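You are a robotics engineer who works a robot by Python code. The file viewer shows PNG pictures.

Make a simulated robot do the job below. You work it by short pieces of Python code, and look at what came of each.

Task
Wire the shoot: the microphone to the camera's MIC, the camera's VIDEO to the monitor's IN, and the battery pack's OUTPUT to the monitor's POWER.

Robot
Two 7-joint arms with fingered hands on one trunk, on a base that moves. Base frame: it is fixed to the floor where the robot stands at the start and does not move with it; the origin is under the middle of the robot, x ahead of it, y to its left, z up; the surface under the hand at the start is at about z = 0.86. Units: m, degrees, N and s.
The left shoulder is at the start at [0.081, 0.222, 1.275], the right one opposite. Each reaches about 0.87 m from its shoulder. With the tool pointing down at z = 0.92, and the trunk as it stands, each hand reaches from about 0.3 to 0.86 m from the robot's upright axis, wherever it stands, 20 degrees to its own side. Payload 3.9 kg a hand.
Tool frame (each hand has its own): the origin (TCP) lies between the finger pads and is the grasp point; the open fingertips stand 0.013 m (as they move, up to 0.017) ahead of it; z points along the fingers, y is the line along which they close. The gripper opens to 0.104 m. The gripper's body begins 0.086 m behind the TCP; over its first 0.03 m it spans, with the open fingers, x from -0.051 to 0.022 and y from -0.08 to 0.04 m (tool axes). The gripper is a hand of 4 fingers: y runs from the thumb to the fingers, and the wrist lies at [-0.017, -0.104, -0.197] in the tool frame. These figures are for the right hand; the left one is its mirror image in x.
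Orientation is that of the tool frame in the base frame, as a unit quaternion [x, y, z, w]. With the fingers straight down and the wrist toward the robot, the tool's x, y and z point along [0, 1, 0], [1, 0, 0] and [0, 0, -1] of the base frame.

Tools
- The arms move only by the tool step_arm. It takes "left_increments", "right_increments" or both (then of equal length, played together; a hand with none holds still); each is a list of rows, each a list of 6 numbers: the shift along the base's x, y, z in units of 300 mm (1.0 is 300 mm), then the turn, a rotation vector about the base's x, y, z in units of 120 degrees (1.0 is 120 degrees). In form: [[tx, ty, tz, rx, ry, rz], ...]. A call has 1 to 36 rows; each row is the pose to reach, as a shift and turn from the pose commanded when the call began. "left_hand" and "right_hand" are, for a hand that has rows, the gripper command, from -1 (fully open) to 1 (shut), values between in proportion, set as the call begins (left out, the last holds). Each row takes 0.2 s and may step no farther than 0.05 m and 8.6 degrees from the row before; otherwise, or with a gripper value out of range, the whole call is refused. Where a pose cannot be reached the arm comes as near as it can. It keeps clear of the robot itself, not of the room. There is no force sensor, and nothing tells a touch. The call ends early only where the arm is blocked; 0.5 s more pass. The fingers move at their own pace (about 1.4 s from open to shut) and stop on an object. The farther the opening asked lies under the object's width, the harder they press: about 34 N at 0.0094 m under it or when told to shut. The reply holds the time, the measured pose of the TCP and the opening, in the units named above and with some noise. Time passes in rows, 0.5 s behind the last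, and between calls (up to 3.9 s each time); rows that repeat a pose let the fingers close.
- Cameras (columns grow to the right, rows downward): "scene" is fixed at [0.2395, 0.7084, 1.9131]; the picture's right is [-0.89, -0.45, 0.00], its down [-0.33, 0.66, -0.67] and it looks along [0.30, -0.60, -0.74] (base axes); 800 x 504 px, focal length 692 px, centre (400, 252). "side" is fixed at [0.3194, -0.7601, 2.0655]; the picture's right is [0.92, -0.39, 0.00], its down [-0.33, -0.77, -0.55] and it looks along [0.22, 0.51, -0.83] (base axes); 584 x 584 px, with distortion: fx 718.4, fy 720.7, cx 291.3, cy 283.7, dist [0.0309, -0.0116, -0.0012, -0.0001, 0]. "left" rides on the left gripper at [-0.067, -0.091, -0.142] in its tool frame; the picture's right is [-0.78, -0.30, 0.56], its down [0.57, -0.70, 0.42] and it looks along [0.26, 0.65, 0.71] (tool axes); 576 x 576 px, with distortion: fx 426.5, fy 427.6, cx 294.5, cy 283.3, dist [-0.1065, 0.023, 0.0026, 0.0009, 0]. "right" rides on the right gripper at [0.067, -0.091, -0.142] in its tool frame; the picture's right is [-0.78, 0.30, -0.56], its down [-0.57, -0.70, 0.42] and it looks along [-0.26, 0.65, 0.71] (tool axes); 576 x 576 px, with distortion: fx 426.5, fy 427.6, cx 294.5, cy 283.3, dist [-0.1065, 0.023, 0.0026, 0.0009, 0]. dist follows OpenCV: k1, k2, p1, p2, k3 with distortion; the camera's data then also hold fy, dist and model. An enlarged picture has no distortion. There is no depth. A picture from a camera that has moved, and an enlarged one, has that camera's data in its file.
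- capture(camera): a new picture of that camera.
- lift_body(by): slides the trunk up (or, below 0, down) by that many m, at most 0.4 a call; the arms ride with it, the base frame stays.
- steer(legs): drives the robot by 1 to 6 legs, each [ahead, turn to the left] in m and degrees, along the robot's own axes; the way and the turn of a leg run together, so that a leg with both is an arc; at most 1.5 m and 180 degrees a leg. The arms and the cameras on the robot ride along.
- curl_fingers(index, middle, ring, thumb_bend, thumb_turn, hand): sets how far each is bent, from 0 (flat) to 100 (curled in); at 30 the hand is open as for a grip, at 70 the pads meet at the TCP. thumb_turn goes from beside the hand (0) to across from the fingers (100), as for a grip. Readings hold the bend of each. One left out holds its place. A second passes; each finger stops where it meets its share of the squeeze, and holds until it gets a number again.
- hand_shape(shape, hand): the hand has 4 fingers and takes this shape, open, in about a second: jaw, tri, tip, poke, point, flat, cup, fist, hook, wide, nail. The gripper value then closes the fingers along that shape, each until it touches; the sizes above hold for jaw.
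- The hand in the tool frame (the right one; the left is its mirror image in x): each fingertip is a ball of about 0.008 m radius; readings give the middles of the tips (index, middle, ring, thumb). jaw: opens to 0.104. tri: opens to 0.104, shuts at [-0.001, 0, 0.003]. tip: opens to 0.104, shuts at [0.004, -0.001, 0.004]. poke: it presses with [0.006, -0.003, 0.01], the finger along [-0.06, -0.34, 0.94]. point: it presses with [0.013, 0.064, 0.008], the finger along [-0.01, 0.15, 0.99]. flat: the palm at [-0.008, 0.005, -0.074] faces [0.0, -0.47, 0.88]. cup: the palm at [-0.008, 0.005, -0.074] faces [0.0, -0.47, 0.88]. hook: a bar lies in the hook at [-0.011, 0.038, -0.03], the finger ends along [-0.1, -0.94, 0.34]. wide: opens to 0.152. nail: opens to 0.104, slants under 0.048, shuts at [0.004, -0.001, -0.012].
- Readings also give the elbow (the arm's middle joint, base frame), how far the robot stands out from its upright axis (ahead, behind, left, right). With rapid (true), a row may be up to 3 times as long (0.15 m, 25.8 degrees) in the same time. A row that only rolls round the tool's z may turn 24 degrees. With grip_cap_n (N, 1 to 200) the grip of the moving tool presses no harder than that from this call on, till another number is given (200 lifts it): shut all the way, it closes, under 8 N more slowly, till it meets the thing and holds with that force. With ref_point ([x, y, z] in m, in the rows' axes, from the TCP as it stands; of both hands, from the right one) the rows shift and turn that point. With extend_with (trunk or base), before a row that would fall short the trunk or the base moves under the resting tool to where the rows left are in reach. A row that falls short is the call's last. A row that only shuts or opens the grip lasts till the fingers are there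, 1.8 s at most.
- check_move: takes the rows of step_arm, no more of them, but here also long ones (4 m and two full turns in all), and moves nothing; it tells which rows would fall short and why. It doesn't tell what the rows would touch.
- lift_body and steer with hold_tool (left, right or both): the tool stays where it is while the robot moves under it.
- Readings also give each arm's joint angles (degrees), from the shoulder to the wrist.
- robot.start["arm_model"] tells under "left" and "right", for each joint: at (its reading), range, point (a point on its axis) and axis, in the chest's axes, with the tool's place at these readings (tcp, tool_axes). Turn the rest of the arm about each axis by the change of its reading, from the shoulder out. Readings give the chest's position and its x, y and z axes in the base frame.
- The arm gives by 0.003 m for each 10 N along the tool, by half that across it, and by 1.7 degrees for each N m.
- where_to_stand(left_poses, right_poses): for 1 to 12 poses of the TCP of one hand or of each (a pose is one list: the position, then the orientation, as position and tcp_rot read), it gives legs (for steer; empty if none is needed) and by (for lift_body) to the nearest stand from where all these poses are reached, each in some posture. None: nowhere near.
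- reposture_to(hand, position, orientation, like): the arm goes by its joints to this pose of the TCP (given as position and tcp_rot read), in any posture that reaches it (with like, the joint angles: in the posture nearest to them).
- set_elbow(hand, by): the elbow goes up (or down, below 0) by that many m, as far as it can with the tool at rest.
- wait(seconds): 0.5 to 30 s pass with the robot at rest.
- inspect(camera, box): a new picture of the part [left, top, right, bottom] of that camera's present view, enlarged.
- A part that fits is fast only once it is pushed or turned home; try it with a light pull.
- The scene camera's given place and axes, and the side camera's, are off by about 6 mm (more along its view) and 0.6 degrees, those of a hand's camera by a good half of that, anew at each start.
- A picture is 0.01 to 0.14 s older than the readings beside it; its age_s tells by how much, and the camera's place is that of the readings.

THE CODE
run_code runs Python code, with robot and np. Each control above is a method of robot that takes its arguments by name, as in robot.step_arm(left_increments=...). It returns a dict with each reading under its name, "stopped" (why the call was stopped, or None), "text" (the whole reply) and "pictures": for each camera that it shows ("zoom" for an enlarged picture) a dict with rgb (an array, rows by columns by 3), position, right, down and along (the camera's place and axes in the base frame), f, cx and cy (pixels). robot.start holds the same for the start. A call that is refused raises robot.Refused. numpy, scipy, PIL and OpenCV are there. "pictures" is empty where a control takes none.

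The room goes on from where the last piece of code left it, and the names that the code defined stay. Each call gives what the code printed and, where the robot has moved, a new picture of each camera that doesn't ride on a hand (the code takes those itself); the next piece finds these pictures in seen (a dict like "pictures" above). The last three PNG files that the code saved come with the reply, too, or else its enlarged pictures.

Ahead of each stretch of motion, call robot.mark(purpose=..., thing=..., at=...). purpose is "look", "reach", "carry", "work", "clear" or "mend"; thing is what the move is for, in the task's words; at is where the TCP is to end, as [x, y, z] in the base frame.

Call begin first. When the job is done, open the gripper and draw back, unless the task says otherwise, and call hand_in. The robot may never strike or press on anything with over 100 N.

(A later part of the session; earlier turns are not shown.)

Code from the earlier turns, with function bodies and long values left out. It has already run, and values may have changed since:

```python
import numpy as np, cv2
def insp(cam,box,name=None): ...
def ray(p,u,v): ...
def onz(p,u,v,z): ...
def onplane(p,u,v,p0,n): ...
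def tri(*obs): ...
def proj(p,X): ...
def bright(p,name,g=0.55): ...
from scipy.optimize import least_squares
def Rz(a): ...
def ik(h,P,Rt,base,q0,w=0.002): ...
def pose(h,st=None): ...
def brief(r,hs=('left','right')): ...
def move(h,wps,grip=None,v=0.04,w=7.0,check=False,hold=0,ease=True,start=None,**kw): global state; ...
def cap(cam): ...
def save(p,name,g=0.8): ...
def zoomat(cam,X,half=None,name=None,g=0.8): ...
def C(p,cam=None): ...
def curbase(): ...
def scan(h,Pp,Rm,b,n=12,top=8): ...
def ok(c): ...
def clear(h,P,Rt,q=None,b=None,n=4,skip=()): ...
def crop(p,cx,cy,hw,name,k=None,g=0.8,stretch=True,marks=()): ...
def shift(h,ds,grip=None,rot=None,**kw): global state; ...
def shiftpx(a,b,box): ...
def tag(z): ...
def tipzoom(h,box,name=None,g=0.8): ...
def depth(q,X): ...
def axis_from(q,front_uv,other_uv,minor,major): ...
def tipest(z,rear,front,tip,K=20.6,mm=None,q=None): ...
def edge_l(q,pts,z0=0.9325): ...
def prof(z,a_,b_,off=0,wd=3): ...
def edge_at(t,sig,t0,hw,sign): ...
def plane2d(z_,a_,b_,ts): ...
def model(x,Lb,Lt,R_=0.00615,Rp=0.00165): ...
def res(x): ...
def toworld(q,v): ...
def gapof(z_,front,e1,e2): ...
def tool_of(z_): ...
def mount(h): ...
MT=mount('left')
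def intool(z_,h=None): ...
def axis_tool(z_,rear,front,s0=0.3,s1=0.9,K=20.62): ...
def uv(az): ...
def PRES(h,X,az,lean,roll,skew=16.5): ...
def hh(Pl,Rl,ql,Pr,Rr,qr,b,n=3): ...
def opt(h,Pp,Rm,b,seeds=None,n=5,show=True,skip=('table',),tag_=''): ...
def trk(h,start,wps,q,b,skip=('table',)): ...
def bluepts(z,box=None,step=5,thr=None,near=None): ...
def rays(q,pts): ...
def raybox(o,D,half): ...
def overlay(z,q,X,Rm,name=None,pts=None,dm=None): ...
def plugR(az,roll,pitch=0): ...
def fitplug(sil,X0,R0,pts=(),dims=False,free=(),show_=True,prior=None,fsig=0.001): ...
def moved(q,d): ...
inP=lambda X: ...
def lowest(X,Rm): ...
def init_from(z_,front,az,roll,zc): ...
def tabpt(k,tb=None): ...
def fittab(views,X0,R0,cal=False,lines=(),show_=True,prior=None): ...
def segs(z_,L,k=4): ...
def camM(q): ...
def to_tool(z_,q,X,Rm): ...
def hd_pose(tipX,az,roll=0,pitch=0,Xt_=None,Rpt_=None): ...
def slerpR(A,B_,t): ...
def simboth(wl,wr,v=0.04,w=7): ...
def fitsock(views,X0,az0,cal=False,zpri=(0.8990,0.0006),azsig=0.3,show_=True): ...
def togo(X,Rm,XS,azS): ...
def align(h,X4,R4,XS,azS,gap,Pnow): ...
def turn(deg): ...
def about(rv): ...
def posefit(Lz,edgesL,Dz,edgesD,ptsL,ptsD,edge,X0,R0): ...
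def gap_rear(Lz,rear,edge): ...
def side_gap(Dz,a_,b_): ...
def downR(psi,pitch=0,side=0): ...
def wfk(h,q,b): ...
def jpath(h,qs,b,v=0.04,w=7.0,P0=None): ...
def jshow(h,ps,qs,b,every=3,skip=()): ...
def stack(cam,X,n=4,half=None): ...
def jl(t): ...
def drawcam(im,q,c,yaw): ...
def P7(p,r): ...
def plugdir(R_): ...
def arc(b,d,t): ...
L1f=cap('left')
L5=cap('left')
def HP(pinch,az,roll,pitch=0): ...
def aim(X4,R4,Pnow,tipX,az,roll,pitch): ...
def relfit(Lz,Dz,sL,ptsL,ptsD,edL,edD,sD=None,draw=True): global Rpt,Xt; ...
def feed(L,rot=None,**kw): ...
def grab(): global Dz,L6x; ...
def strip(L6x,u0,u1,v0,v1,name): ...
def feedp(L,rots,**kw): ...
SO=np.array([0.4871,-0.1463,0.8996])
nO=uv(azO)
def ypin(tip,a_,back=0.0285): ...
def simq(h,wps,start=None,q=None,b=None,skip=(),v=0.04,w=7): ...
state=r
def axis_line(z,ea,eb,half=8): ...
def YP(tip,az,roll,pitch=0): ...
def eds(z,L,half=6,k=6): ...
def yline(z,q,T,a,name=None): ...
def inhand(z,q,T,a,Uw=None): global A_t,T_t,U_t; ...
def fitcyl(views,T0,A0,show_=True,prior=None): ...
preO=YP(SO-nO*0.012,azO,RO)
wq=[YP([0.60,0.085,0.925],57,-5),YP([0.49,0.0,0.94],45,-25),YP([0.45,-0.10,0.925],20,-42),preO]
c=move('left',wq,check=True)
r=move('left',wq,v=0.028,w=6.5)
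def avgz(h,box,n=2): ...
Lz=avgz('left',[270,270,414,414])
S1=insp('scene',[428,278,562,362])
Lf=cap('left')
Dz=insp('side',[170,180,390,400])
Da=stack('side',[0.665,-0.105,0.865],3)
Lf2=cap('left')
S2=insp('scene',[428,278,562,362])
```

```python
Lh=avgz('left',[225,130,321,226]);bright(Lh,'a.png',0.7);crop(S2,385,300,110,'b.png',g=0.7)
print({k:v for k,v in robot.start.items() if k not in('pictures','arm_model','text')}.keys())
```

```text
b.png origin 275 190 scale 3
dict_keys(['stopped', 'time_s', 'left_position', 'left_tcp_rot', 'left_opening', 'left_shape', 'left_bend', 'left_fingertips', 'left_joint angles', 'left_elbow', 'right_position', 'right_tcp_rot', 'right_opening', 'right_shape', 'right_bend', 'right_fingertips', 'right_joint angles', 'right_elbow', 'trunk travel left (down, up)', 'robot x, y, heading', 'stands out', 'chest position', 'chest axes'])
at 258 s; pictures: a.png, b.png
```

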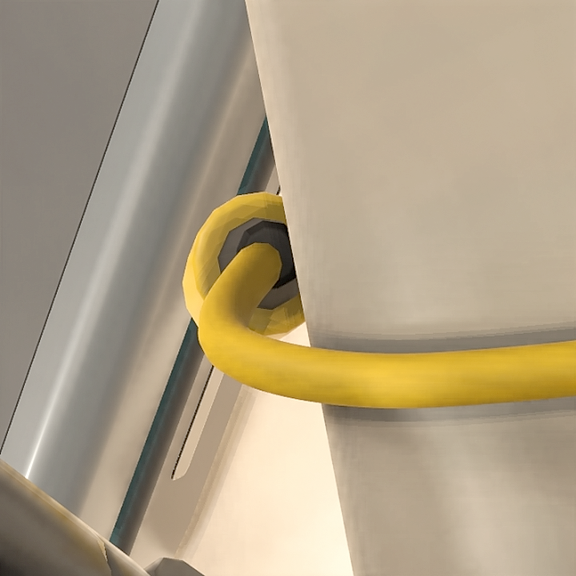

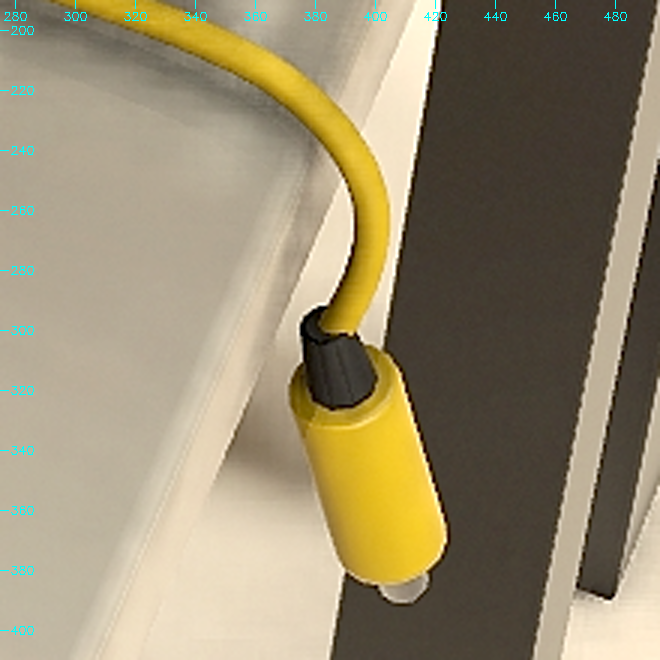

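```python
qh_,qs_=C(Lh),C(S2)
Xr_,e_=tri((qh_,261,267),(qs_,389.5,318));print('rear face',Xr_,e_)
o,d=ray(qh_,261,267);print('left ray',d)
# the front face lies on the scene ray through (406,371), 0.029 from the rear
o2,d2=ray(qs_,406,371);w_=o2-Xr_;B_=w_@d2;disc=B_**2-(w_@w_-0.029**2)
for s_ in(-B_-np.sqrt(disc),-B_+np.sqrt(disc)): Xf=o2+d2*s_;print('front',Xf,(Xf-Xr_)/0.029,'in the left picture',proj(qh_,Xf))
print('edge',onz(qh_,246,5,0.8597),onz(qh_,352,570,0.8597),'cable at the edge',onz(qh_,316,377,0.862),tri((qh_,222,320),(qs_,399,262)))
print('slab lower edge', [np.round(onplane(qs_,u,v,[0.438,-0.08,0.85],uv(3.7)),3) for u,v in((340,335),(355,335),(300,440),(320,440))])
print('leg foot',onz(qs_,375,487,0),onz(qs_,437,500,0))
```

```text
rear face [ 0.4317 -0.0781  0.8269] [0.0009, 0.0009]
left ray [-0.2116  0.0029 -0.9774]
front [ 0.4185 -0.0539  0.8358] [-0.4569  0.8342  0.3088] in the left picture [ 51.6532 -14.7786]
front [ 0.4248 -0.0803  0.7988] [-0.2384 -0.0764 -0.9682] in the left picture [263.2073 286.5132]
edge [ 0.4396 -0.0601  0.8597] [ 0.4419 -0.1019  0.8597] cable at the edge [ 0.4416 -0.087   0.862 ] (array([ 0.433 , -0.082 ,  0.8515]), [0.0005, 0.0005])
slab lower edge [array([ 0.435, -0.028,  0.877]), array([ 0.436, -0.052,  0.847]), array([0.432, 0.009, 0.87 ]), array([ 0.434, -0.021,  0.83 ])]
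leg foot [ 0.5484 -0.5692  0.    ] [ 0.5147 -0.5764  0.    ]
at 258 s; pictures: none, as the robot has not moved
```

```python
Ah=np.array([-0.2384,-0.0764,-0.9682]);XrH=np.array([0.4317,-0.0781,0.8269]);b=curbase()
def TRI(h,Xthumb,A,appr,tilt,skew=0):
    """three-finger grip: A points to the plug's tip (index side); appr is the approach, made square to A"""
    p=np.array(appr,float);p=p-A*(p@A);p/=np.linalg.norm(p);c_,s_=np.cos(np.radians(tilt)),np.sin(np.radians(tilt))
    z=c_*p+s_*A;ix=c_*A-s_*p;x=ix if h=='right' else -ix;Rt=np.c_[x,np.cross(z,x),z]@Rz(-skew if h=='left' else skew)
    return np.array(Xthumb)-Rt@np.array([0,-0.0005,0.0035]),Rt
for ps in(0,-12,-25):
    G3=TRI('left',XrH+Ah*0.0055,Ah,uv(3.7+ps),22,5);print(ps,np.round(G3[0],3),np.round(G3[1][:,2],2));scan('left',*G3,b,14,5)
    print('   ',clear('left',*G3,None,None,3),robot.where_to_stand(left_poses=[P7(*G3)])['text'].replace('\n',' '))
print(state['left_joint angles'])
```

```text
0 [ 0.428 -0.079  0.824] [ 0.81  0.02 -0.59]
    [  9  42 -86  95 -66 -63  60] m 49 elbow [0.36 0.31 1.11] wrist [0.27 0.02 0.94]
    [  22   42 -101   96  -58  -72   65] m 43 elbow [0.4  0.28 1.13] wrist [0.27 0.02 0.94]
    [-23  26 -47  93 -96 -32  53] m 42 elbow [0.19 0.32 1.09] wrist [0.27 0.02 0.94]
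    [  14   44  -82  114  128   67 -140] m 29 elbow [0.38 0.3  1.12] wrist [0.27 0.02 0.94]
    [   0   42  -68  114  123   56 -147] m 24 elbow [0.32 0.33 1.11] wrist [0.27 0.02 0.94]
    [(0.012, 'ringpip', 'table'), (0.035, 'idxpip', 'table'), (0.041, 'thumb', 'table')] legs: [] by: 0.0
-12 [ 0.428 -0.078  0.824] [ 0.8  -0.18 -0.57]
    [  0  46 -72  94 -87 -43  68] m 49 elbow [0.33 0.34 1.12] wrist [0.29 0.06 0.93]
    [  6  48 -81  94 -82 -49  69] m 49 elbow [0.36 0.33 1.13] wrist [0.29 0.06 0.93]
    [  8  48 -83  94 -81 -50  69] m 49 elbow [0.36 0.33 1.13] wrist [0.29 0.06 0.93]
    [  22   48 -100   95  -72  -60   72] m 47 elbow [0.41 0.3  1.15] wrist [0.29 0.06 0.93]
    [ -19   35  -47   94 -111  -24   73] m 46 elbow [0.23 0.35 1.11] wrist [0.29 0.06 0.93]
    [(0.017, 'ringpip', 'table'), (0.032, 'thumb', 'table'), (0.043, 'idxpip', 'table')] legs: [] by: 0.0
-25 [ 0.428 -0.078  0.824] [ 0.75 -0.39 -0.54]
    [   5   52  -73   93 -106  -36   88] m 51 elbow [0.36 0.35 1.15] wrist [0.32 0.09 0.92]
    [  -2   50  -64   93 -115  -30   92] m 49 elbow [0.33 0.36 1.14] wrist [0.32 0.09 0.92]
    [  25   53 -101   92  -88  -52   86] m 46 elbow [0.43 0.31 1.17] wrist [0.32 0.09 0.92]
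    [  28   52 -104   92  -86  -54   86] m 43 elbow [0.43 0.3  1.17] wrist [0.32 0.09 0.92]
    [-30  29 -41 109  38   7 -92] m 35 elbow [0.17 0.35 1.11] wrist [0.32 0.09 0.92]
    [(0.02, 'ringpip', 'table'), (0.02, 'thumb', 'table'), (0.045, 'heel', 'table')] legs: [] by: 0.0
[63.0, 47.3, -107.9, 122.0, 35.3, -56.3, -100.5]
at 258 s; pictures: scene, side
```

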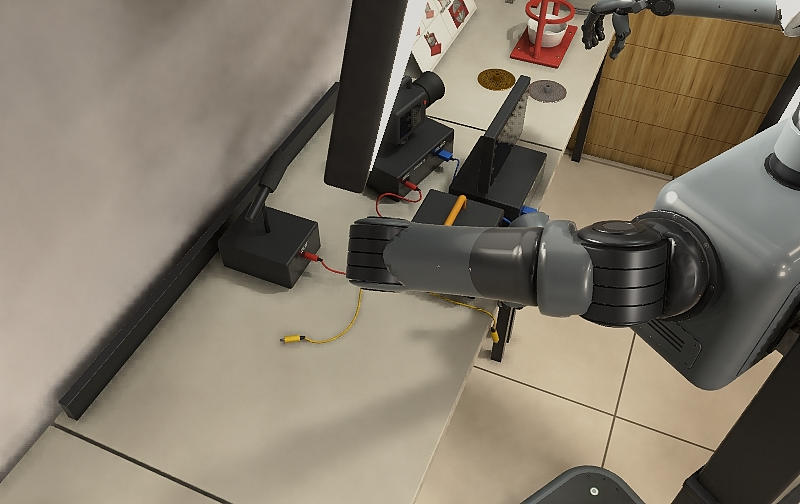

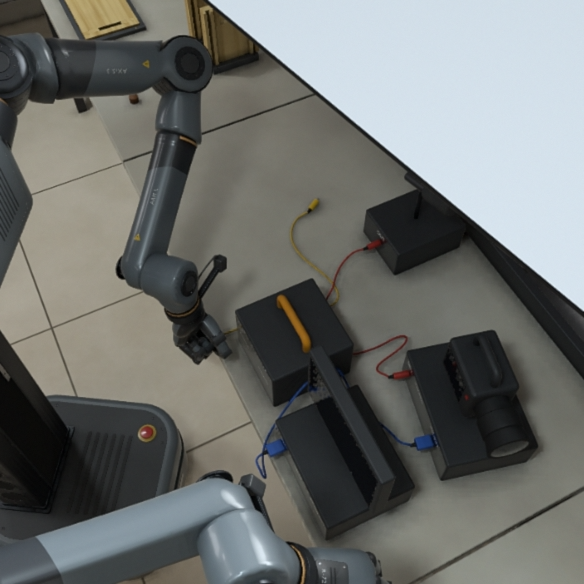

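```python
G3=TRI('left',XrH+Ah*0.0055,Ah,uv(3.7-10),22,5);apH=uv(3.7-10)-Ah*(uv(3.7-10)@Ah);apH/=np.linalg.norm(apH)
pre3=(G3[0]-apH*0.04,G3[1]);ql=np.array(state['left_joint angles']);Pl,Rl=pose('left')
q3,e=ik('left',*pre3,b,[25,48,-102,95,-70,-62,70]);print(np.round(q3),e)
def jl(t): return wfk('left',ql+(q3-ql)*t,b)
for t in(0.15,0.3,0.5,0.7,0.85): p_,r_=jl(t);print(t,np.round(p_,3),np.round(r_[:,2],2),np.round(r_[:,1],2),clear('left',p_,r_,ql+(q3-ql)*t,b,2))
wp3=[(np.array(p_),jl(t)[1]) for t,p_ in((0.12,[0.415,-0.15,0.905]),(0.35,[0.385,-0.125,0.895]),(0.6,[0.375,-0.10,0.875]),(0.82,[0.38,-0.082,0.85]))]+[pre3]
q3=simq('left',wp3);c=move('left',wp3,check=True)
```

```text
[  20.   46. -103.   98.  -69.  -67.   67.] 3.946320510579048e-06
0.15 [ 0.472 -0.146  0.883] [ 0.64 -0.56 -0.53] [-0.47  0.26 -0.84] [(-0.004, 'idxpip', 'table'), (0.01, 'thumb', 'bat')]
0.3 [ 0.486 -0.132  0.875] [ 0.81 -0.4  -0.42] [-0.49 -0.07 -0.87] [(-0.011, 'idxpip', 'table'), (0.004, 'thumb', 'bat')]
0.5 [ 0.485 -0.11   0.863] [ 0.92 -0.18 -0.35] [-0.4  -0.52 -0.76] [(-0.005, 'idxpip', 'table'), (0.002, 'ringpip', 'table')]
0.7 [ 0.462 -0.092  0.849] [ 0.92 -0.05 -0.39] [-0.25 -0.85 -0.46] [(0.008, 'ringpip', 'table'), (0.012, 'thumb', 'table')]
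0.85 [ 0.432 -0.081  0.839] [ 0.88 -0.05 -0.48] [-0.14 -0.98 -0.15] [(0.025, 'ringpip', 'table'), (0.03, 'thumb', 'table')]
22 rows; end [ 15  46 -98  98 -72 -64  66] elbow max z 1.26 margin 18 err 0.0000 [(0.023, 'idxpip', 'table'), (0.036, 'thumb', 'bat'), (0.1, 'hcam', 'bath'), (0.14, 'elbow', 'panel'), (0.163, 'thumb', 'mon')]
22 rows: every row is in reach
left fingertips at the last pose, as now bent (base frame): [[0.374, -0.075, 0.834], [0.349, -0.062, 0.874], [0.354, -0.057, 0.893], [0.377, -0.064, 0.839]]
at 258 s; pictures: scene, side
```

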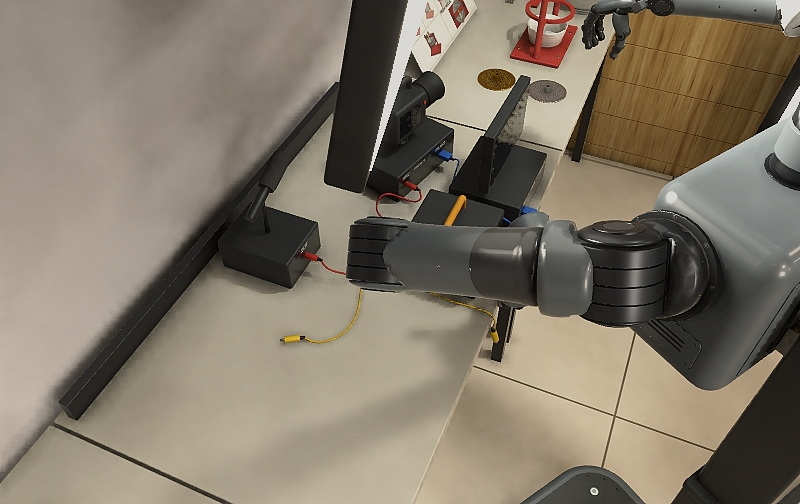

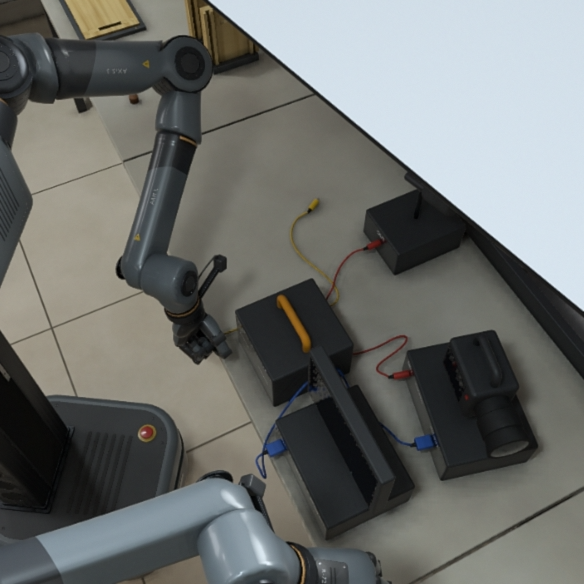

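```python
robot.mark(purpose='mend',thing='yellow power plug hanging at the counter edge',at=[float(x) for x in G3[0]])
r=move('left',wp3,v=0.03,w=8)
r=robot.hand_shape(shape='tri',hand='left');state=r
r=robot.step_arm(left_increments=[[0]*6],left_hand=0.55);state=r;brief(r,('left',));print(r['left_fingertips'])
Lf=cap('left');Lf['cam']='left';save(Lf,'a.png',0.7);Lz=zoomat('left',XrH+Ah*0.01,64,name='b.png',g=0.7)
S3=zoomat('scene',XrH,name='c.png',g=0.7)
```

```text
t 261.9 stopped None base [0.0599, 0.0213, -29.3] chest z 1.3419
  left [0.3893, -0.075, 0.833] [0.887, 0.012, 0.453, 0.09] open 0.0 q [14.2, 46.7, -96.0, 98.7, -72.9, -62.4, 64.9] elbow [0.3801, 0.3088, 1.1296]
t 265.1 stopped None base [0.0599, 0.0213, -29.3] chest z 1.3419
  left [0.3892, -0.0749, 0.833] [0.887, 0.012, 0.453, 0.089] open 0.0248 q [14.2, 46.7, -96.0, 98.7, -72.8, -62.4, 64.7] elbow [0.3801, 0.3088, 1.1296]
[[-0.0079, 0.0189, 0.0044], [0.0109, 0.019, 0.0039], [0.0304, -0.0074, -0.054], [0.0002, -0.0213, 0.0033]]
at 265 s; pictures: scene, side, a.png, b.png, c.png
```

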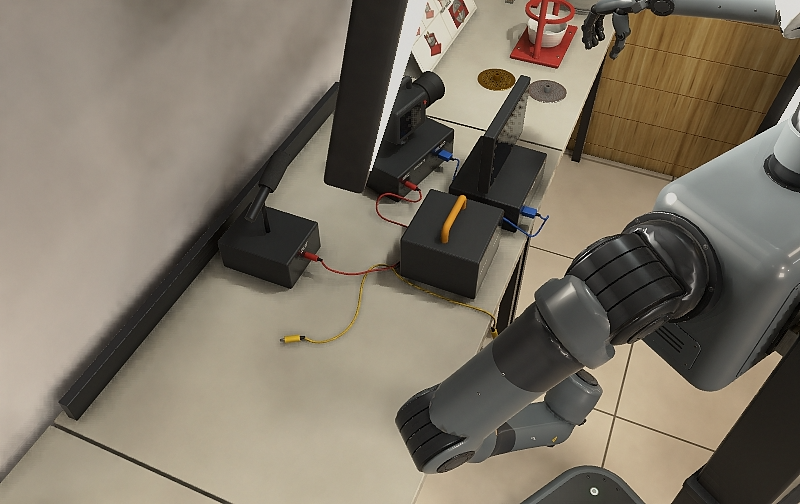

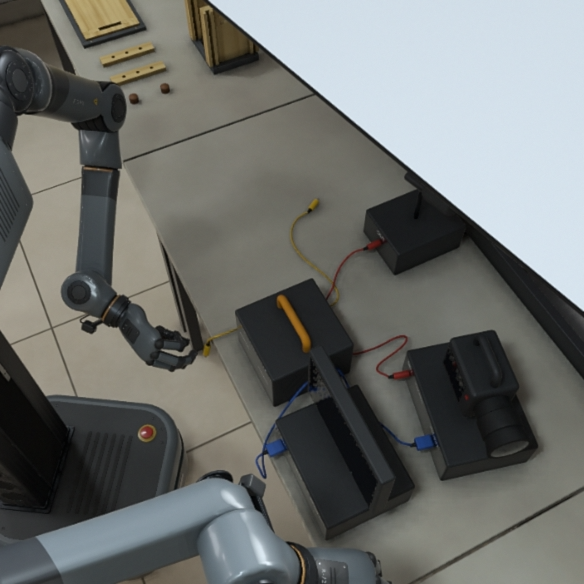

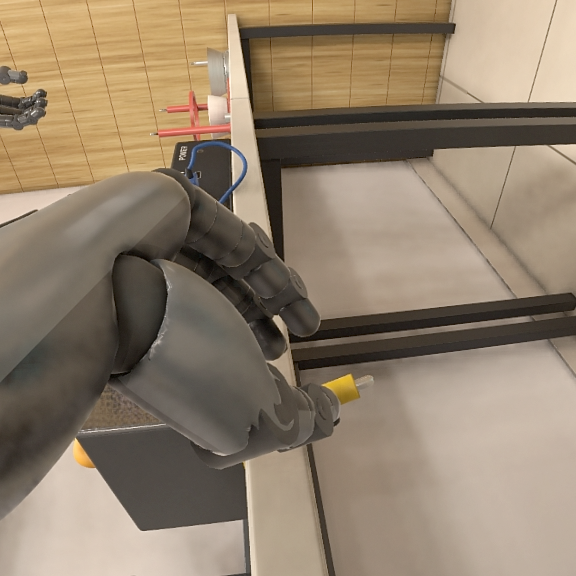

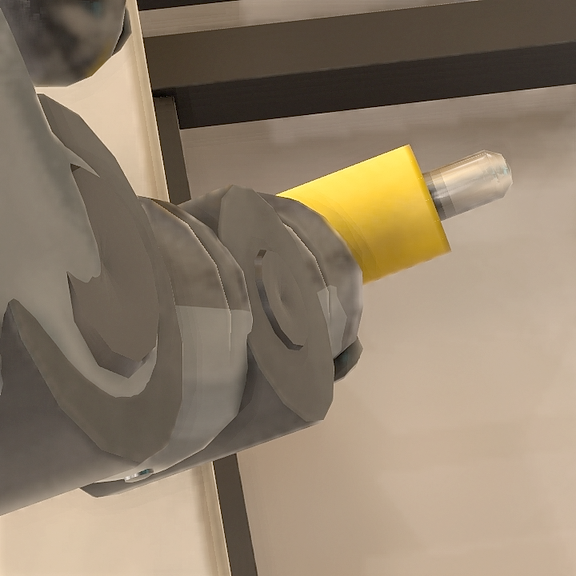

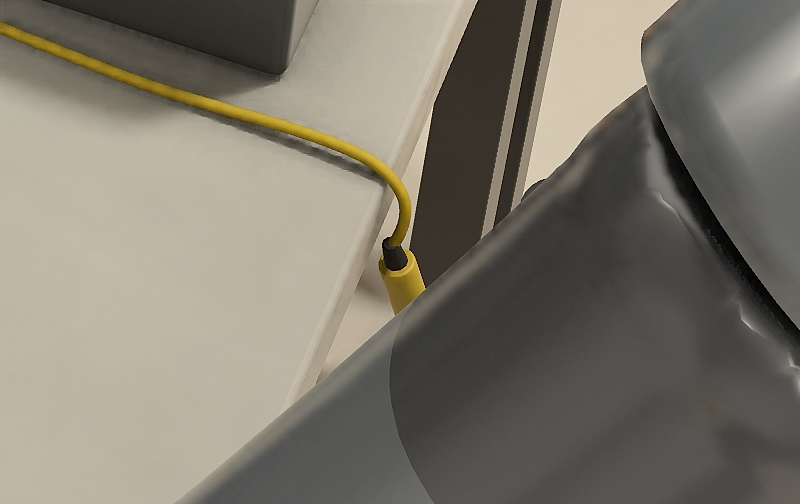

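```python
Dz=stack('side',XrH+Ah*0.01,3);crop(Dz,292,292,70,'a.png')
T0=XrH+Ah*0.0385
V=[(C(Lz),eds(Lz,[((295,186),(400,147)),((372,279),(442,254))]),0.6e-4,(513,173),2,0.0006),
   (C(S2),eds(S2,[((375,335),(386,368)),((411,322),(421,355))],half=4,k=5),1.5e-4,None,2,0.0006),
   (C(Lh),None,1,(263,288),6,0.0006)]
T,a,sh=fitcyl(V,T0,Ah);print('rear',T-a*0.0385,a)
yline(Lz,moved(C(Lz),sh[0]),T,a,'b.png');yline(Dz,C(Dz),T,a,'c.png')
```

```text
a.png origin 222 222 scale 5
tip [ 0.4229 -0.0821  0.7918] az -157.7 pitch -74.3 rms 0.86 shifts [[0.7, 1.6, -0.2], [-0.5, -0.4, 0.2], [-0.1, -0.8, 0.0]] radii [6.18 6.16 6.2 ]
rear [ 0.4326 -0.0782  0.8288] [-0.2508 -0.103  -0.9625]
at 265 s; pictures: a.png, b.png, c.png
```

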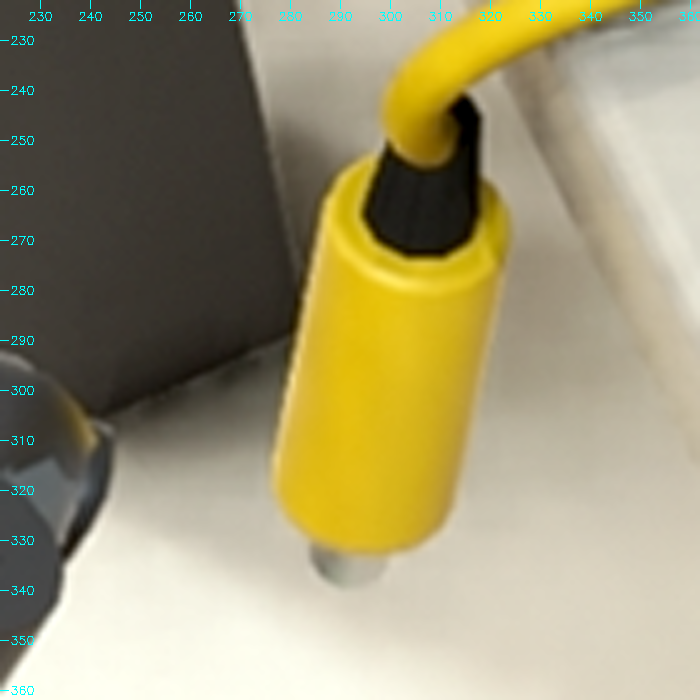

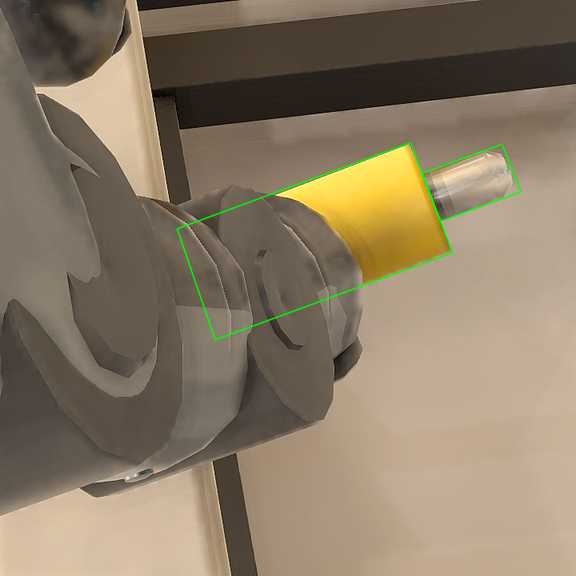

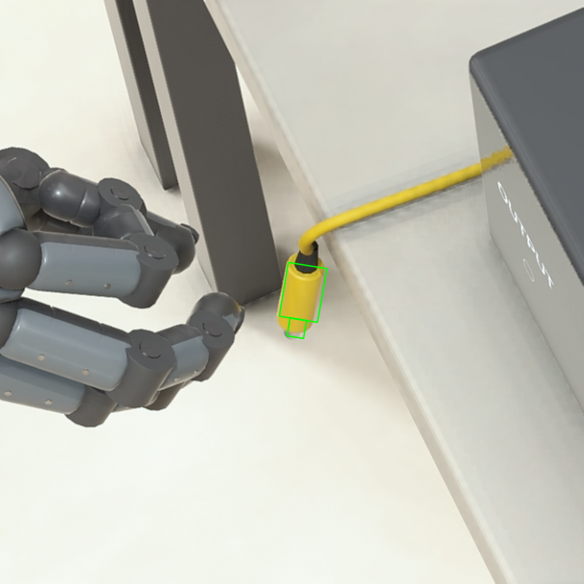

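```python
V.append((C(Dz),eds(Dz,[((285,272),(277.5,312)),((323,276),(314,316))],half=4,k=5),1.5e-4,None,2,0.0005))
T,a,sh=fitcyl(V,T,a);Ah=a;XrH=T-a*0.0383;print(XrH)
G3=TRI('left',XrH+Ah*0.0055,Ah,uv(3.7-10),22,5);Pl,Rl=pose('left')
Pc=((Lz['position']+sh[0])-Rl@MT[0]+Pl)/2;print(Pc,Pl,G3[0])
w3=[(G3[0]-apH*0.015,G3[1]),G3];c=move('left',w3,check=True,start=(Pc,Rl));assert ok(c)
r=move('left',w3,v=0.01,start=(Pc,Rl))
Lz=avgz('left',[256,285,400,429]);bright(Lz,'a.png',0.7);Dz2=stack('side',XrH+Ah*0.01,3);Pl,Rl=pose('left');ft=np.array(state['left_fingertips']);W_=Pl+ft[[0,1,3]]@Rl.T
crop(Dz2,292,292,90,'b.png',marks=[proj(C(Dz2),x) for x in W_])
Fh=np.c_[Ah,np.cross(apH,Ah),apH];print('tips from the rear face (along, across, approach)',np.round((W_-XrH)@Fh*1e3,1))
```

```text
tip [ 0.4222 -0.0815  0.792 ] az -158.7 pitch -74.1 rms 0.84 shifts [[0.7, 1.7, -0.2], [-0.7, -0.5, 0.2], [-0.5, -0.5, 0.1], [0.3, -0.2, -0.1]] radii [6.16 6.15 6.2  6.04]
[ 0.432  -0.0777  0.8288]
[ 0.3888 -0.0736  0.8322] [ 0.3892 -0.0749  0.833 ] [ 0.4278 -0.0781  0.8256]
1 rows: every row is in reach
left fingertips at the last pose, as now bent (base frame): [[0.424, -0.099, 0.822], [0.436, -0.096, 0.836], [0.403, -0.059, 0.88], [0.431, -0.059, 0.82]]
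t 266.8 stopped None base [0.0598, 0.0213, -29.3] chest z 1.3417
  left [0.4236, -0.08, 0.8273] [0.888, 0.018, 0.446, 0.107] open 0.0248 q [17.0, 48.2, -94.3, 95.9, -73.8, -58.1, 71.5] elbow [0.3972, 0.3142, 1.1383]
b.png origin 202 202 scale 4
tips from the rear face (along, across, approach) [[ 12.4 -22.2  -6.6]
 [ -6.6 -20.2   0.4]
 [  6.7  18.2  -4.8]]
at 267 s; pictures: scene, side, a.png, b.png
```

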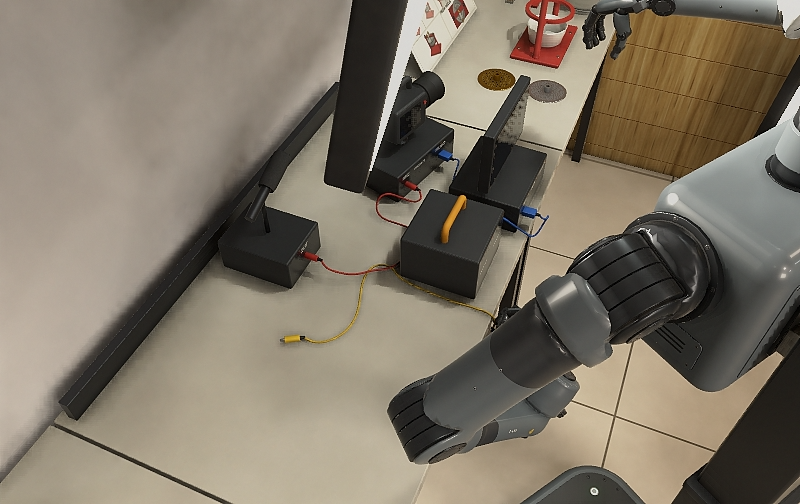

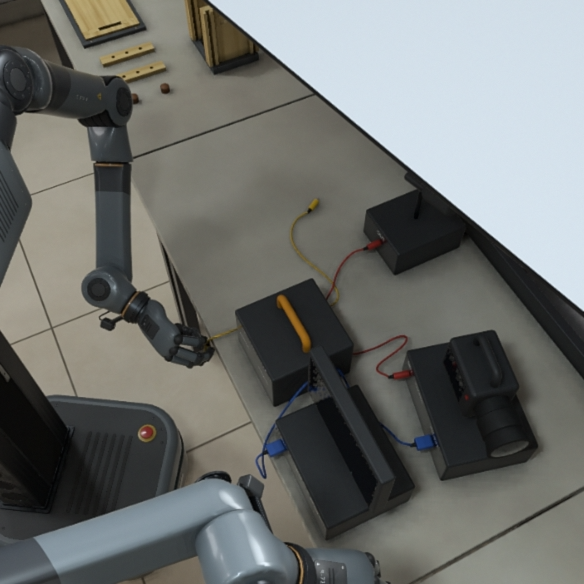

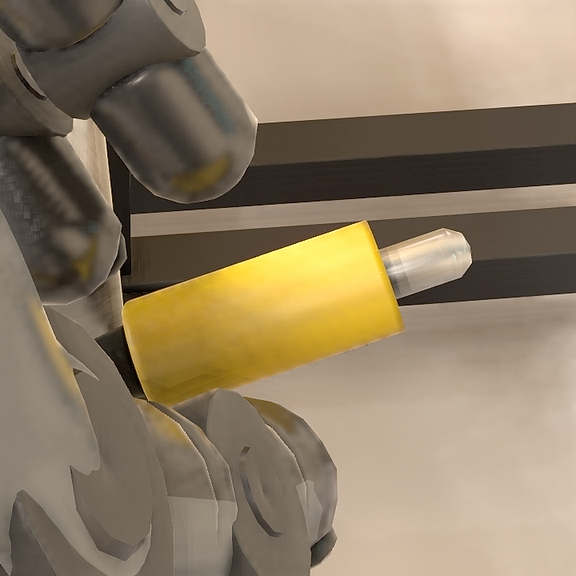

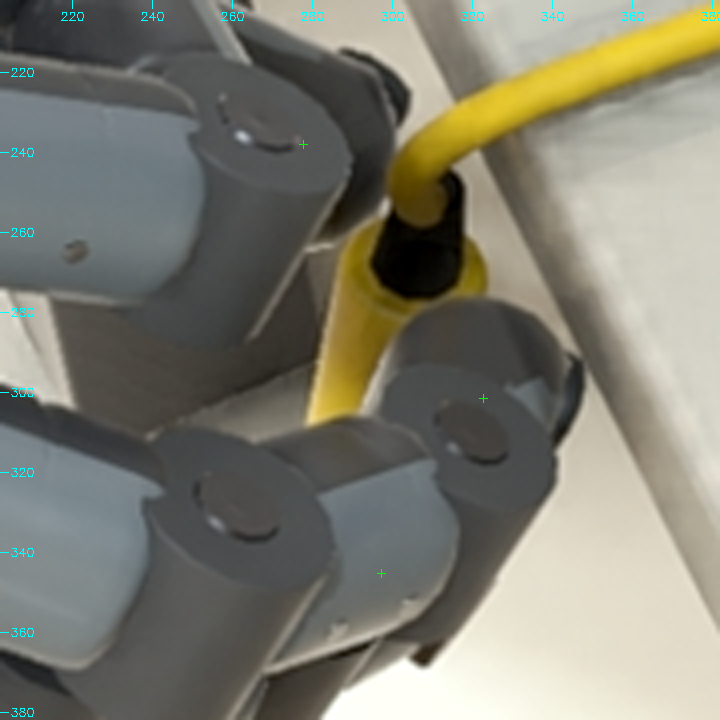

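```python
print(state['left_fingertips'])
qf=C(Lf);P0_=np.array([0.4408,-0.078,0.85]);nT=uv(3.7)
for u,v in((309,460),(326,572),(246,470),(251,572),(270,230),(262,170)): print((u,v),np.round(onplane(qf,u,v,P0_,nT),4))
ql_=C(Lz)
for u,v in((106,125),(118,300)): print((u,v),np.round(onplane(ql_,u,v,P0_,nT),4))
print('cam-implied TCP',Lz['position']-Rl@MT[0],'tip seen at (471,246), projects',proj(ql_,T))
```

```text
[[-0.0092, 0.0185, 0.0044], [0.011, 0.0182, 0.0036], [0.0304, -0.0074, -0.054], [0.0002, -0.0213, 0.0033]]
(309, 460) [ 0.4393 -0.0553  0.8287]
(326, 572) [ 0.4362 -0.0076  0.8295]
(246, 470) [ 0.4393 -0.0544  0.8582]
(251, 572) [ 0.4365 -0.0116  0.8586]
(270, 230) [ 0.4523 -0.2554  0.829 ]
(262, 170) [ 0.4599 -0.3729  0.8272]
(106, 125) [ 0.4438 -0.1237  0.8306]
(118, 300) [ 0.4418 -0.0939  0.8314]
cam-implied TCP [ 0.423  -0.079   0.8282] tip seen at (471,246), projects [496.5276 253.7737]
at 267 s; pictures: none, as the robot has not moved
```

```python
eL=eds(Lz,[((150,293),(350,225)),((270,380),(392,337))]);o_,D_=rays(C(Lz),eL);Pcam=Lz['position']-Rl@MT[0];qd=C(Dz2);ft=np.array(state['left_fingertips'])
def f(x):
    t=x[:3];n_=np.cross(D_,a);n_/=np.linalg.norm(n_,axis=1)[:,None]
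    return np.r_[(np.abs(n_@(o_+t-T))-0.00616-x[3])/2e-4,x[3]/2e-4,(proj(C(Lz),T-t)-[471,246])/4,(proj(qd,Pcam+t+Rl@ft[1])-[321,297])/2,(Pcam+t-(Pcam+Pl)/2)/0.001]
s=least_squares(f,np.zeros(4),x_scale=1e-3);Ptrue=Pcam+s.x[:3];print('hand',Ptrue,s.x*1e3)
W_=Ptrue+ft[[0,1,3]]@Rl.T;print('tips from the rear face (along, across, approach)',np.round((W_-XrH)@Fh*1e3,1))
ap2=uv(3.7-13);ap2=ap2-Ah*(ap2@Ah);ap2/=np.linalg.norm(ap2);F2=np.c_[Ah,np.cross(ap2,Ah),ap2]
G4=TRI('left',XrH+Ah*0.0062-ap2*0.0008,Ah,uv(3.7-13),9,5);W4=G4[0]+ft[[0,1,3]]@G4[1].T;print(np.round((W4-XrH)@F2*1e3,1),np.round(W4,4))
print('move',G4[0]-Ptrue,'commanded now',G3[0]);opt('left',*G4,b,seeds=[np.array(state['left_joint angles'])],n=0,skip=())
```

```text
hand [ 0.4234 -0.0782  0.8261] [ 0.3803  0.792  -2.1067 -0.0521]
tips from the rear face (along, across, approach) [[ 13.4 -20.4  -6.8]
 [ -5.6 -18.3   0.2]
 [  7.7  20.1  -5. ]]
[[ 13.8 -19.7  -1.1]
 [ -6.2 -17.7   1.3]
 [  7.8  20.7  -1.2]] [[ 0.4243 -0.0981  0.8186]
 [ 0.432  -0.0946  0.837 ]
 [ 0.4322 -0.058   0.8186]]
move [ 0.0031  0.0003 -0.0017] commanded now [ 0.4278 -0.0781  0.8256]
 [  7  43 -83  85 -93 -59  72] m 55 elb [0.35 0.31 1.11] [(0.07, 'heel', 'table'), (0.073, 'ringk', 'table')]
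at 267 s; pictures: none, as the robot has not moved
```

```python
w4=[((G3[0]+G4[0])/2-ap2*0.002,slerpR(G3[1],G4[1],0.5)),G4]
c=move('left',w4,check=True,start=G3);assert ok(c)
r=move('left',w4,v=0.004,w=5,start=G3);print(G4[0],r['left_fingertips'])
Lz=avgz('left',[256,285,400,429]);bright(Lz,'a.png',0.7);Dz2=stack('side',XrH+Ah*0.01,3);Pl,Rl=pose('left');ft=np.array(state['left_fingertips']);W_=Pl+ft[[0,1,3]]@Rl.T
crop(Dz2,292,292,90,'b.png',marks=[proj(C(Dz2),x) for x in W_]);print(np.round((W_-XrH)@F2*1e3,1),proj(C(Lz),T))
```

```text
4 rows: every row is in reach
left fingertips at the last pose, as now bent (base frame): [[0.423, -0.099, 0.82], [0.431, -0.095, 0.838], [0.39, -0.056, 0.871], [0.431, -0.059, 0.819]]
t 268.1 stopped None base [0.0599, 0.0213, -29.3] chest z 1.3407
  left [0.425, -0.0788, 0.8248] [0.831, 0.009, 0.54, 0.132] open 0.0251 q [15.7, 43.0, -95.4, 86.2, -84.6, -67.0, 72.1] elbow [0.3833, 0.2942, 1.1187]
[ 0.4265 -0.0779  0.8245] [[-0.0092, 0.0185, 0.0044], [0.0123, 0.0219, 0.0041], [0.0304, -0.0074, -0.054], [0.0002, -0.0213, 0.0033]]
b.png origin 202 202 scale 4
[[ 13.8 -20.9  -2.5]
 [ -7.7 -22.3   0.6]
 [  8.   19.6  -2.4]] [470.2366 211.1683]
at 268 s; pictures: scene, side, a.png, b.png
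```

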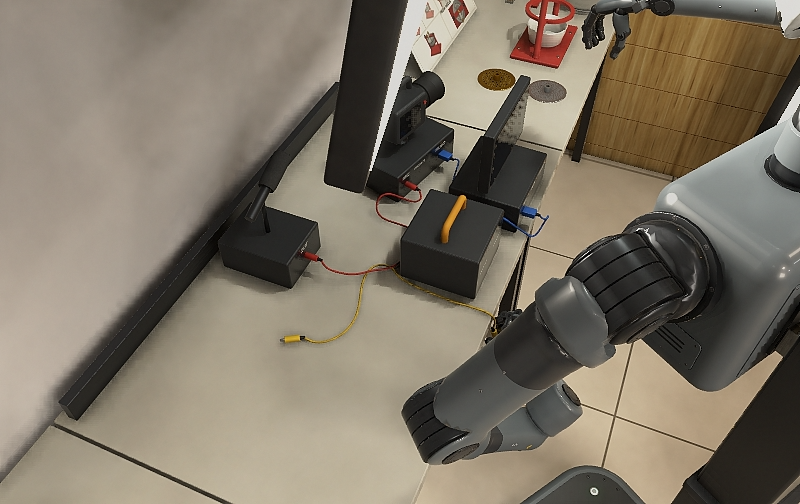

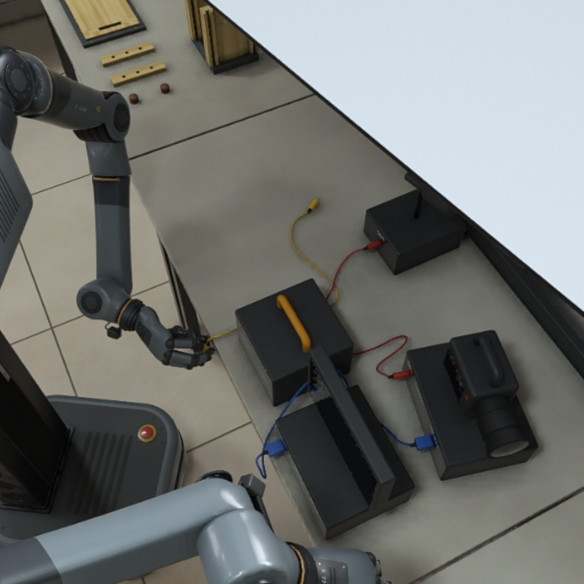

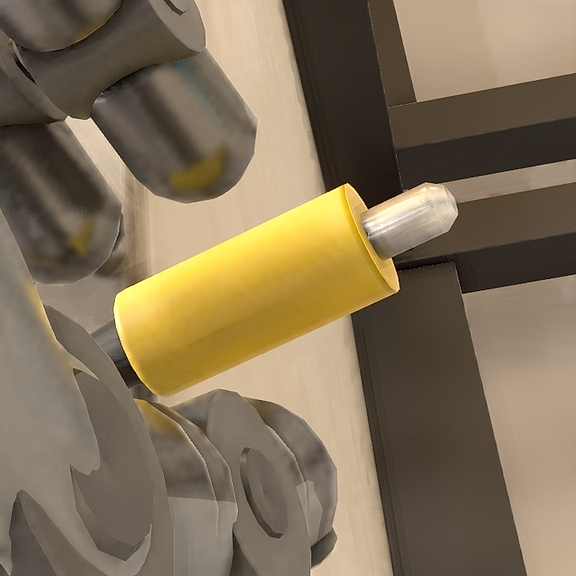

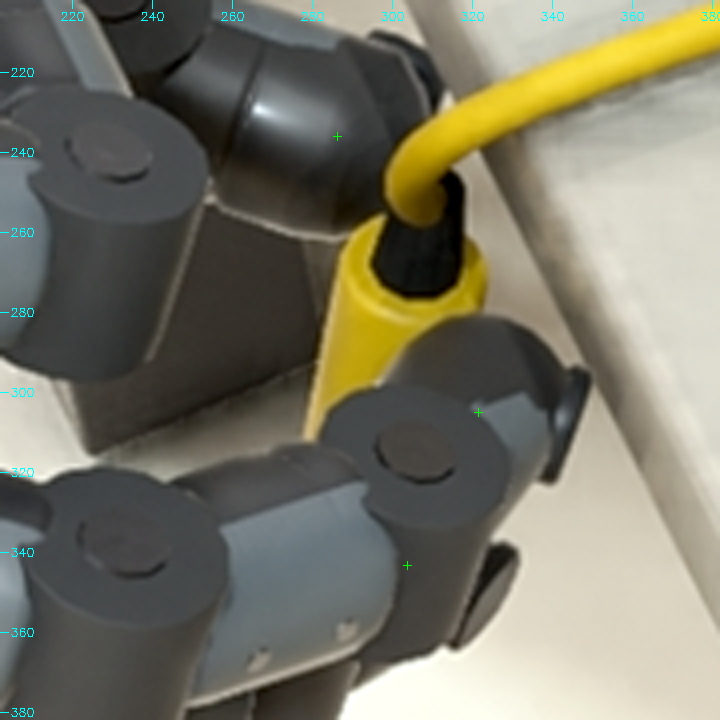

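```python
ap3=uv(3.7-16);ap3=ap3-Ah*(ap3@Ah);ap3/=np.linalg.norm(ap3);F3=np.c_[Ah,np.cross(ap3,Ah),ap3]
G5=TRI('left',XrH+Ah*0.0062-ap3*0.0010,Ah,uv(3.7-16),5,6)
fc=np.array([[-0.0078,0.011,0.004],[0.011,0.009,0.004],[0.001,-0.012,0.003]]);print(np.round((G5[0]+fc@G5[1].T-XrH)@F3*1e3,1),np.round(G5[0]+fc@G5[1].T,4))
c=move('left',[G5],check=True,start=G4);assert ok(c)
r=move('left',[G5],v=0.004,w=4,start=G4);print(G5[0],r['left_fingertips'])
r=robot.step_arm(left_increments=[[0]*6],left_hand=1,grip_cap_n=10);state=r;brief(r,('left',));print(r['left_fingertips'])
Lz=avgz('left',[256,285,400,429]);bright(Lz,'a.png',0.7);Dz2=stack('side',XrH+Ah*0.01,2);crop(Dz2,292,292,90,'b.png')
```

```text
[[ 12.8 -12.3  -1.1]
 [ -5.6  -8.3   0.5]
 [  6.4  11.5  -1.5]] [[ 0.4252 -0.0905  0.8187]
 [ 0.4322 -0.0853  0.8354]
 [ 0.4314 -0.0668  0.8212]]
1 rows: every row is in reach
left fingertips at the last pose, as now bent (base frame): [[0.423, -0.099, 0.82], [0.43, -0.097, 0.839], [0.388, -0.052, 0.867], [0.432, -0.059, 0.819]]
t 268.9 stopped None base [0.0599, 0.0213, -29.3] chest z 1.3417
  left [0.4261, -0.0795, 0.8242] [0.81, 0.0, 0.565, 0.157] open 0.0251 q [16.3, 41.7, -96.4, 82.1, -89.3, -69.5, 75.1] elbow [0.3826, 0.2925, 1.1152]
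[ 0.4262 -0.0777  0.8243] [[-0.0092, 0.0185, 0.0044], [0.0106, 0.0202, 0.0036], [0.0304, -0.0074, -0.054], [0.0002, -0.0213, 0.0033]]
t 270.6 stopped None base [0.0599, 0.0213, -29.3] chest z 1.342
  left [0.4247, -0.0795, 0.8252] [0.81, -0.001, 0.565, 0.158] open 0.0044 q [16.2, 41.7, -96.4, 82.3, -89.3, -69.4, 74.9] elbow [0.3793, 0.2893, 1.1134]
[[-0.0088, 0.01, 0.0048], [0.011, 0.009, 0.0042], [0.03, -0.0074, -0.0581], [0.0005, -0.0126, 0.0029]]
b.png origin 202 202 scale 4
at 271 s; pictures: scene, side, a.png, b.png
```

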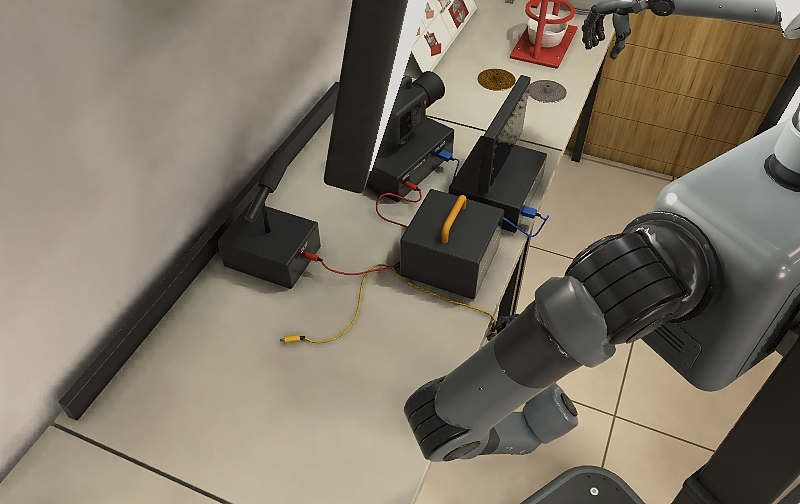

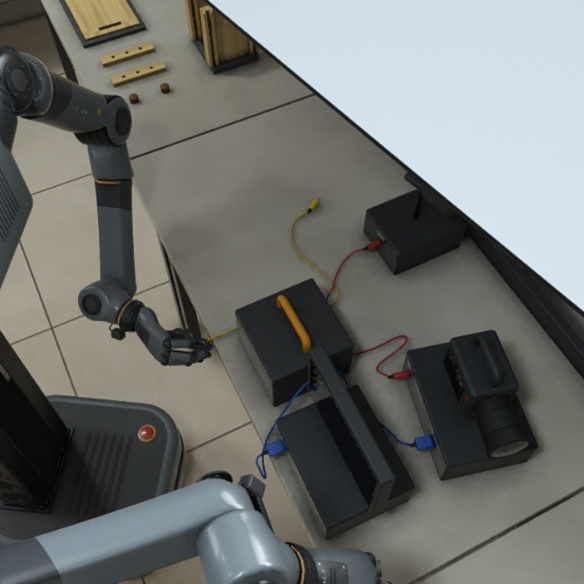

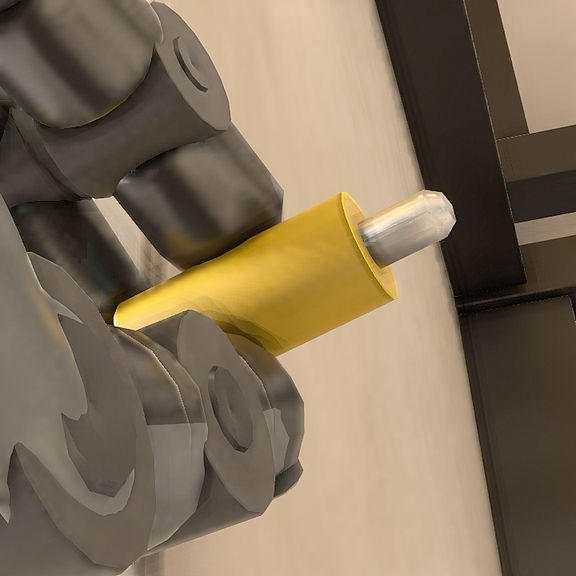

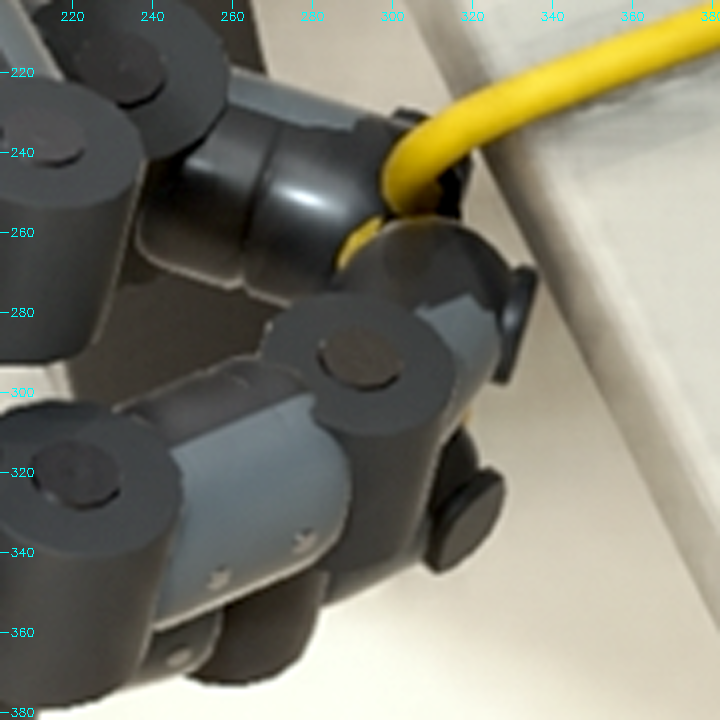

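```python
robot.mark(purpose='carry',thing='yellow power plug to the battery OUTPUT',at=[float(x) for x in SO-nO*0.04])
r=shift('left',[-ap3*0.004,-ap3*0.012+[0,0,0.002],-ap3*0.02+[0,0,0.007],-ap3*0.025+[0,0,0.014]]);print(r['left_fingertips'])
Lz2=avgz('left',[256,285,400,429]);bright(Lz2,'a.png',0.7);Dz2=stack('side',pose('left')[0],2);crop(Dz2,292,292,90,'b.png');S3=zoomat('scene',pose('left')[0],name='c.png',g=0.7)
print(shiftpx(Lz,Lz2,(290,170,470,340)))
```

```text
t 271.8 stopped None base [0.0599, 0.0213, -29.3] chest z 1.3414
  left [0.4011, -0.0729, 0.8448] [0.807, 0.001, 0.568, 0.159] open 0.0038 q [15.2, 43.5, -98.0, 87.7, -89.1, -72.0, 70.7] elbow [0.3798, 0.2982, 1.123]
  tips [-0.0068, 0.0098, 0.0043] [0.0005, -0.0126, 0.0029]
[[-0.0068, 0.0098, 0.0043], [0.0117, 0.0096, 0.0049], [0.0301, -0.0053, -0.0643], [0.0005, -0.0126, 0.0029]]
b.png origin 202 202 scale 4
((-2.1184325409839175, 0.587040371520331), 0.5166983102869105)
at 272 s; pictures: scene, side, a.png, b.png, c.png
```

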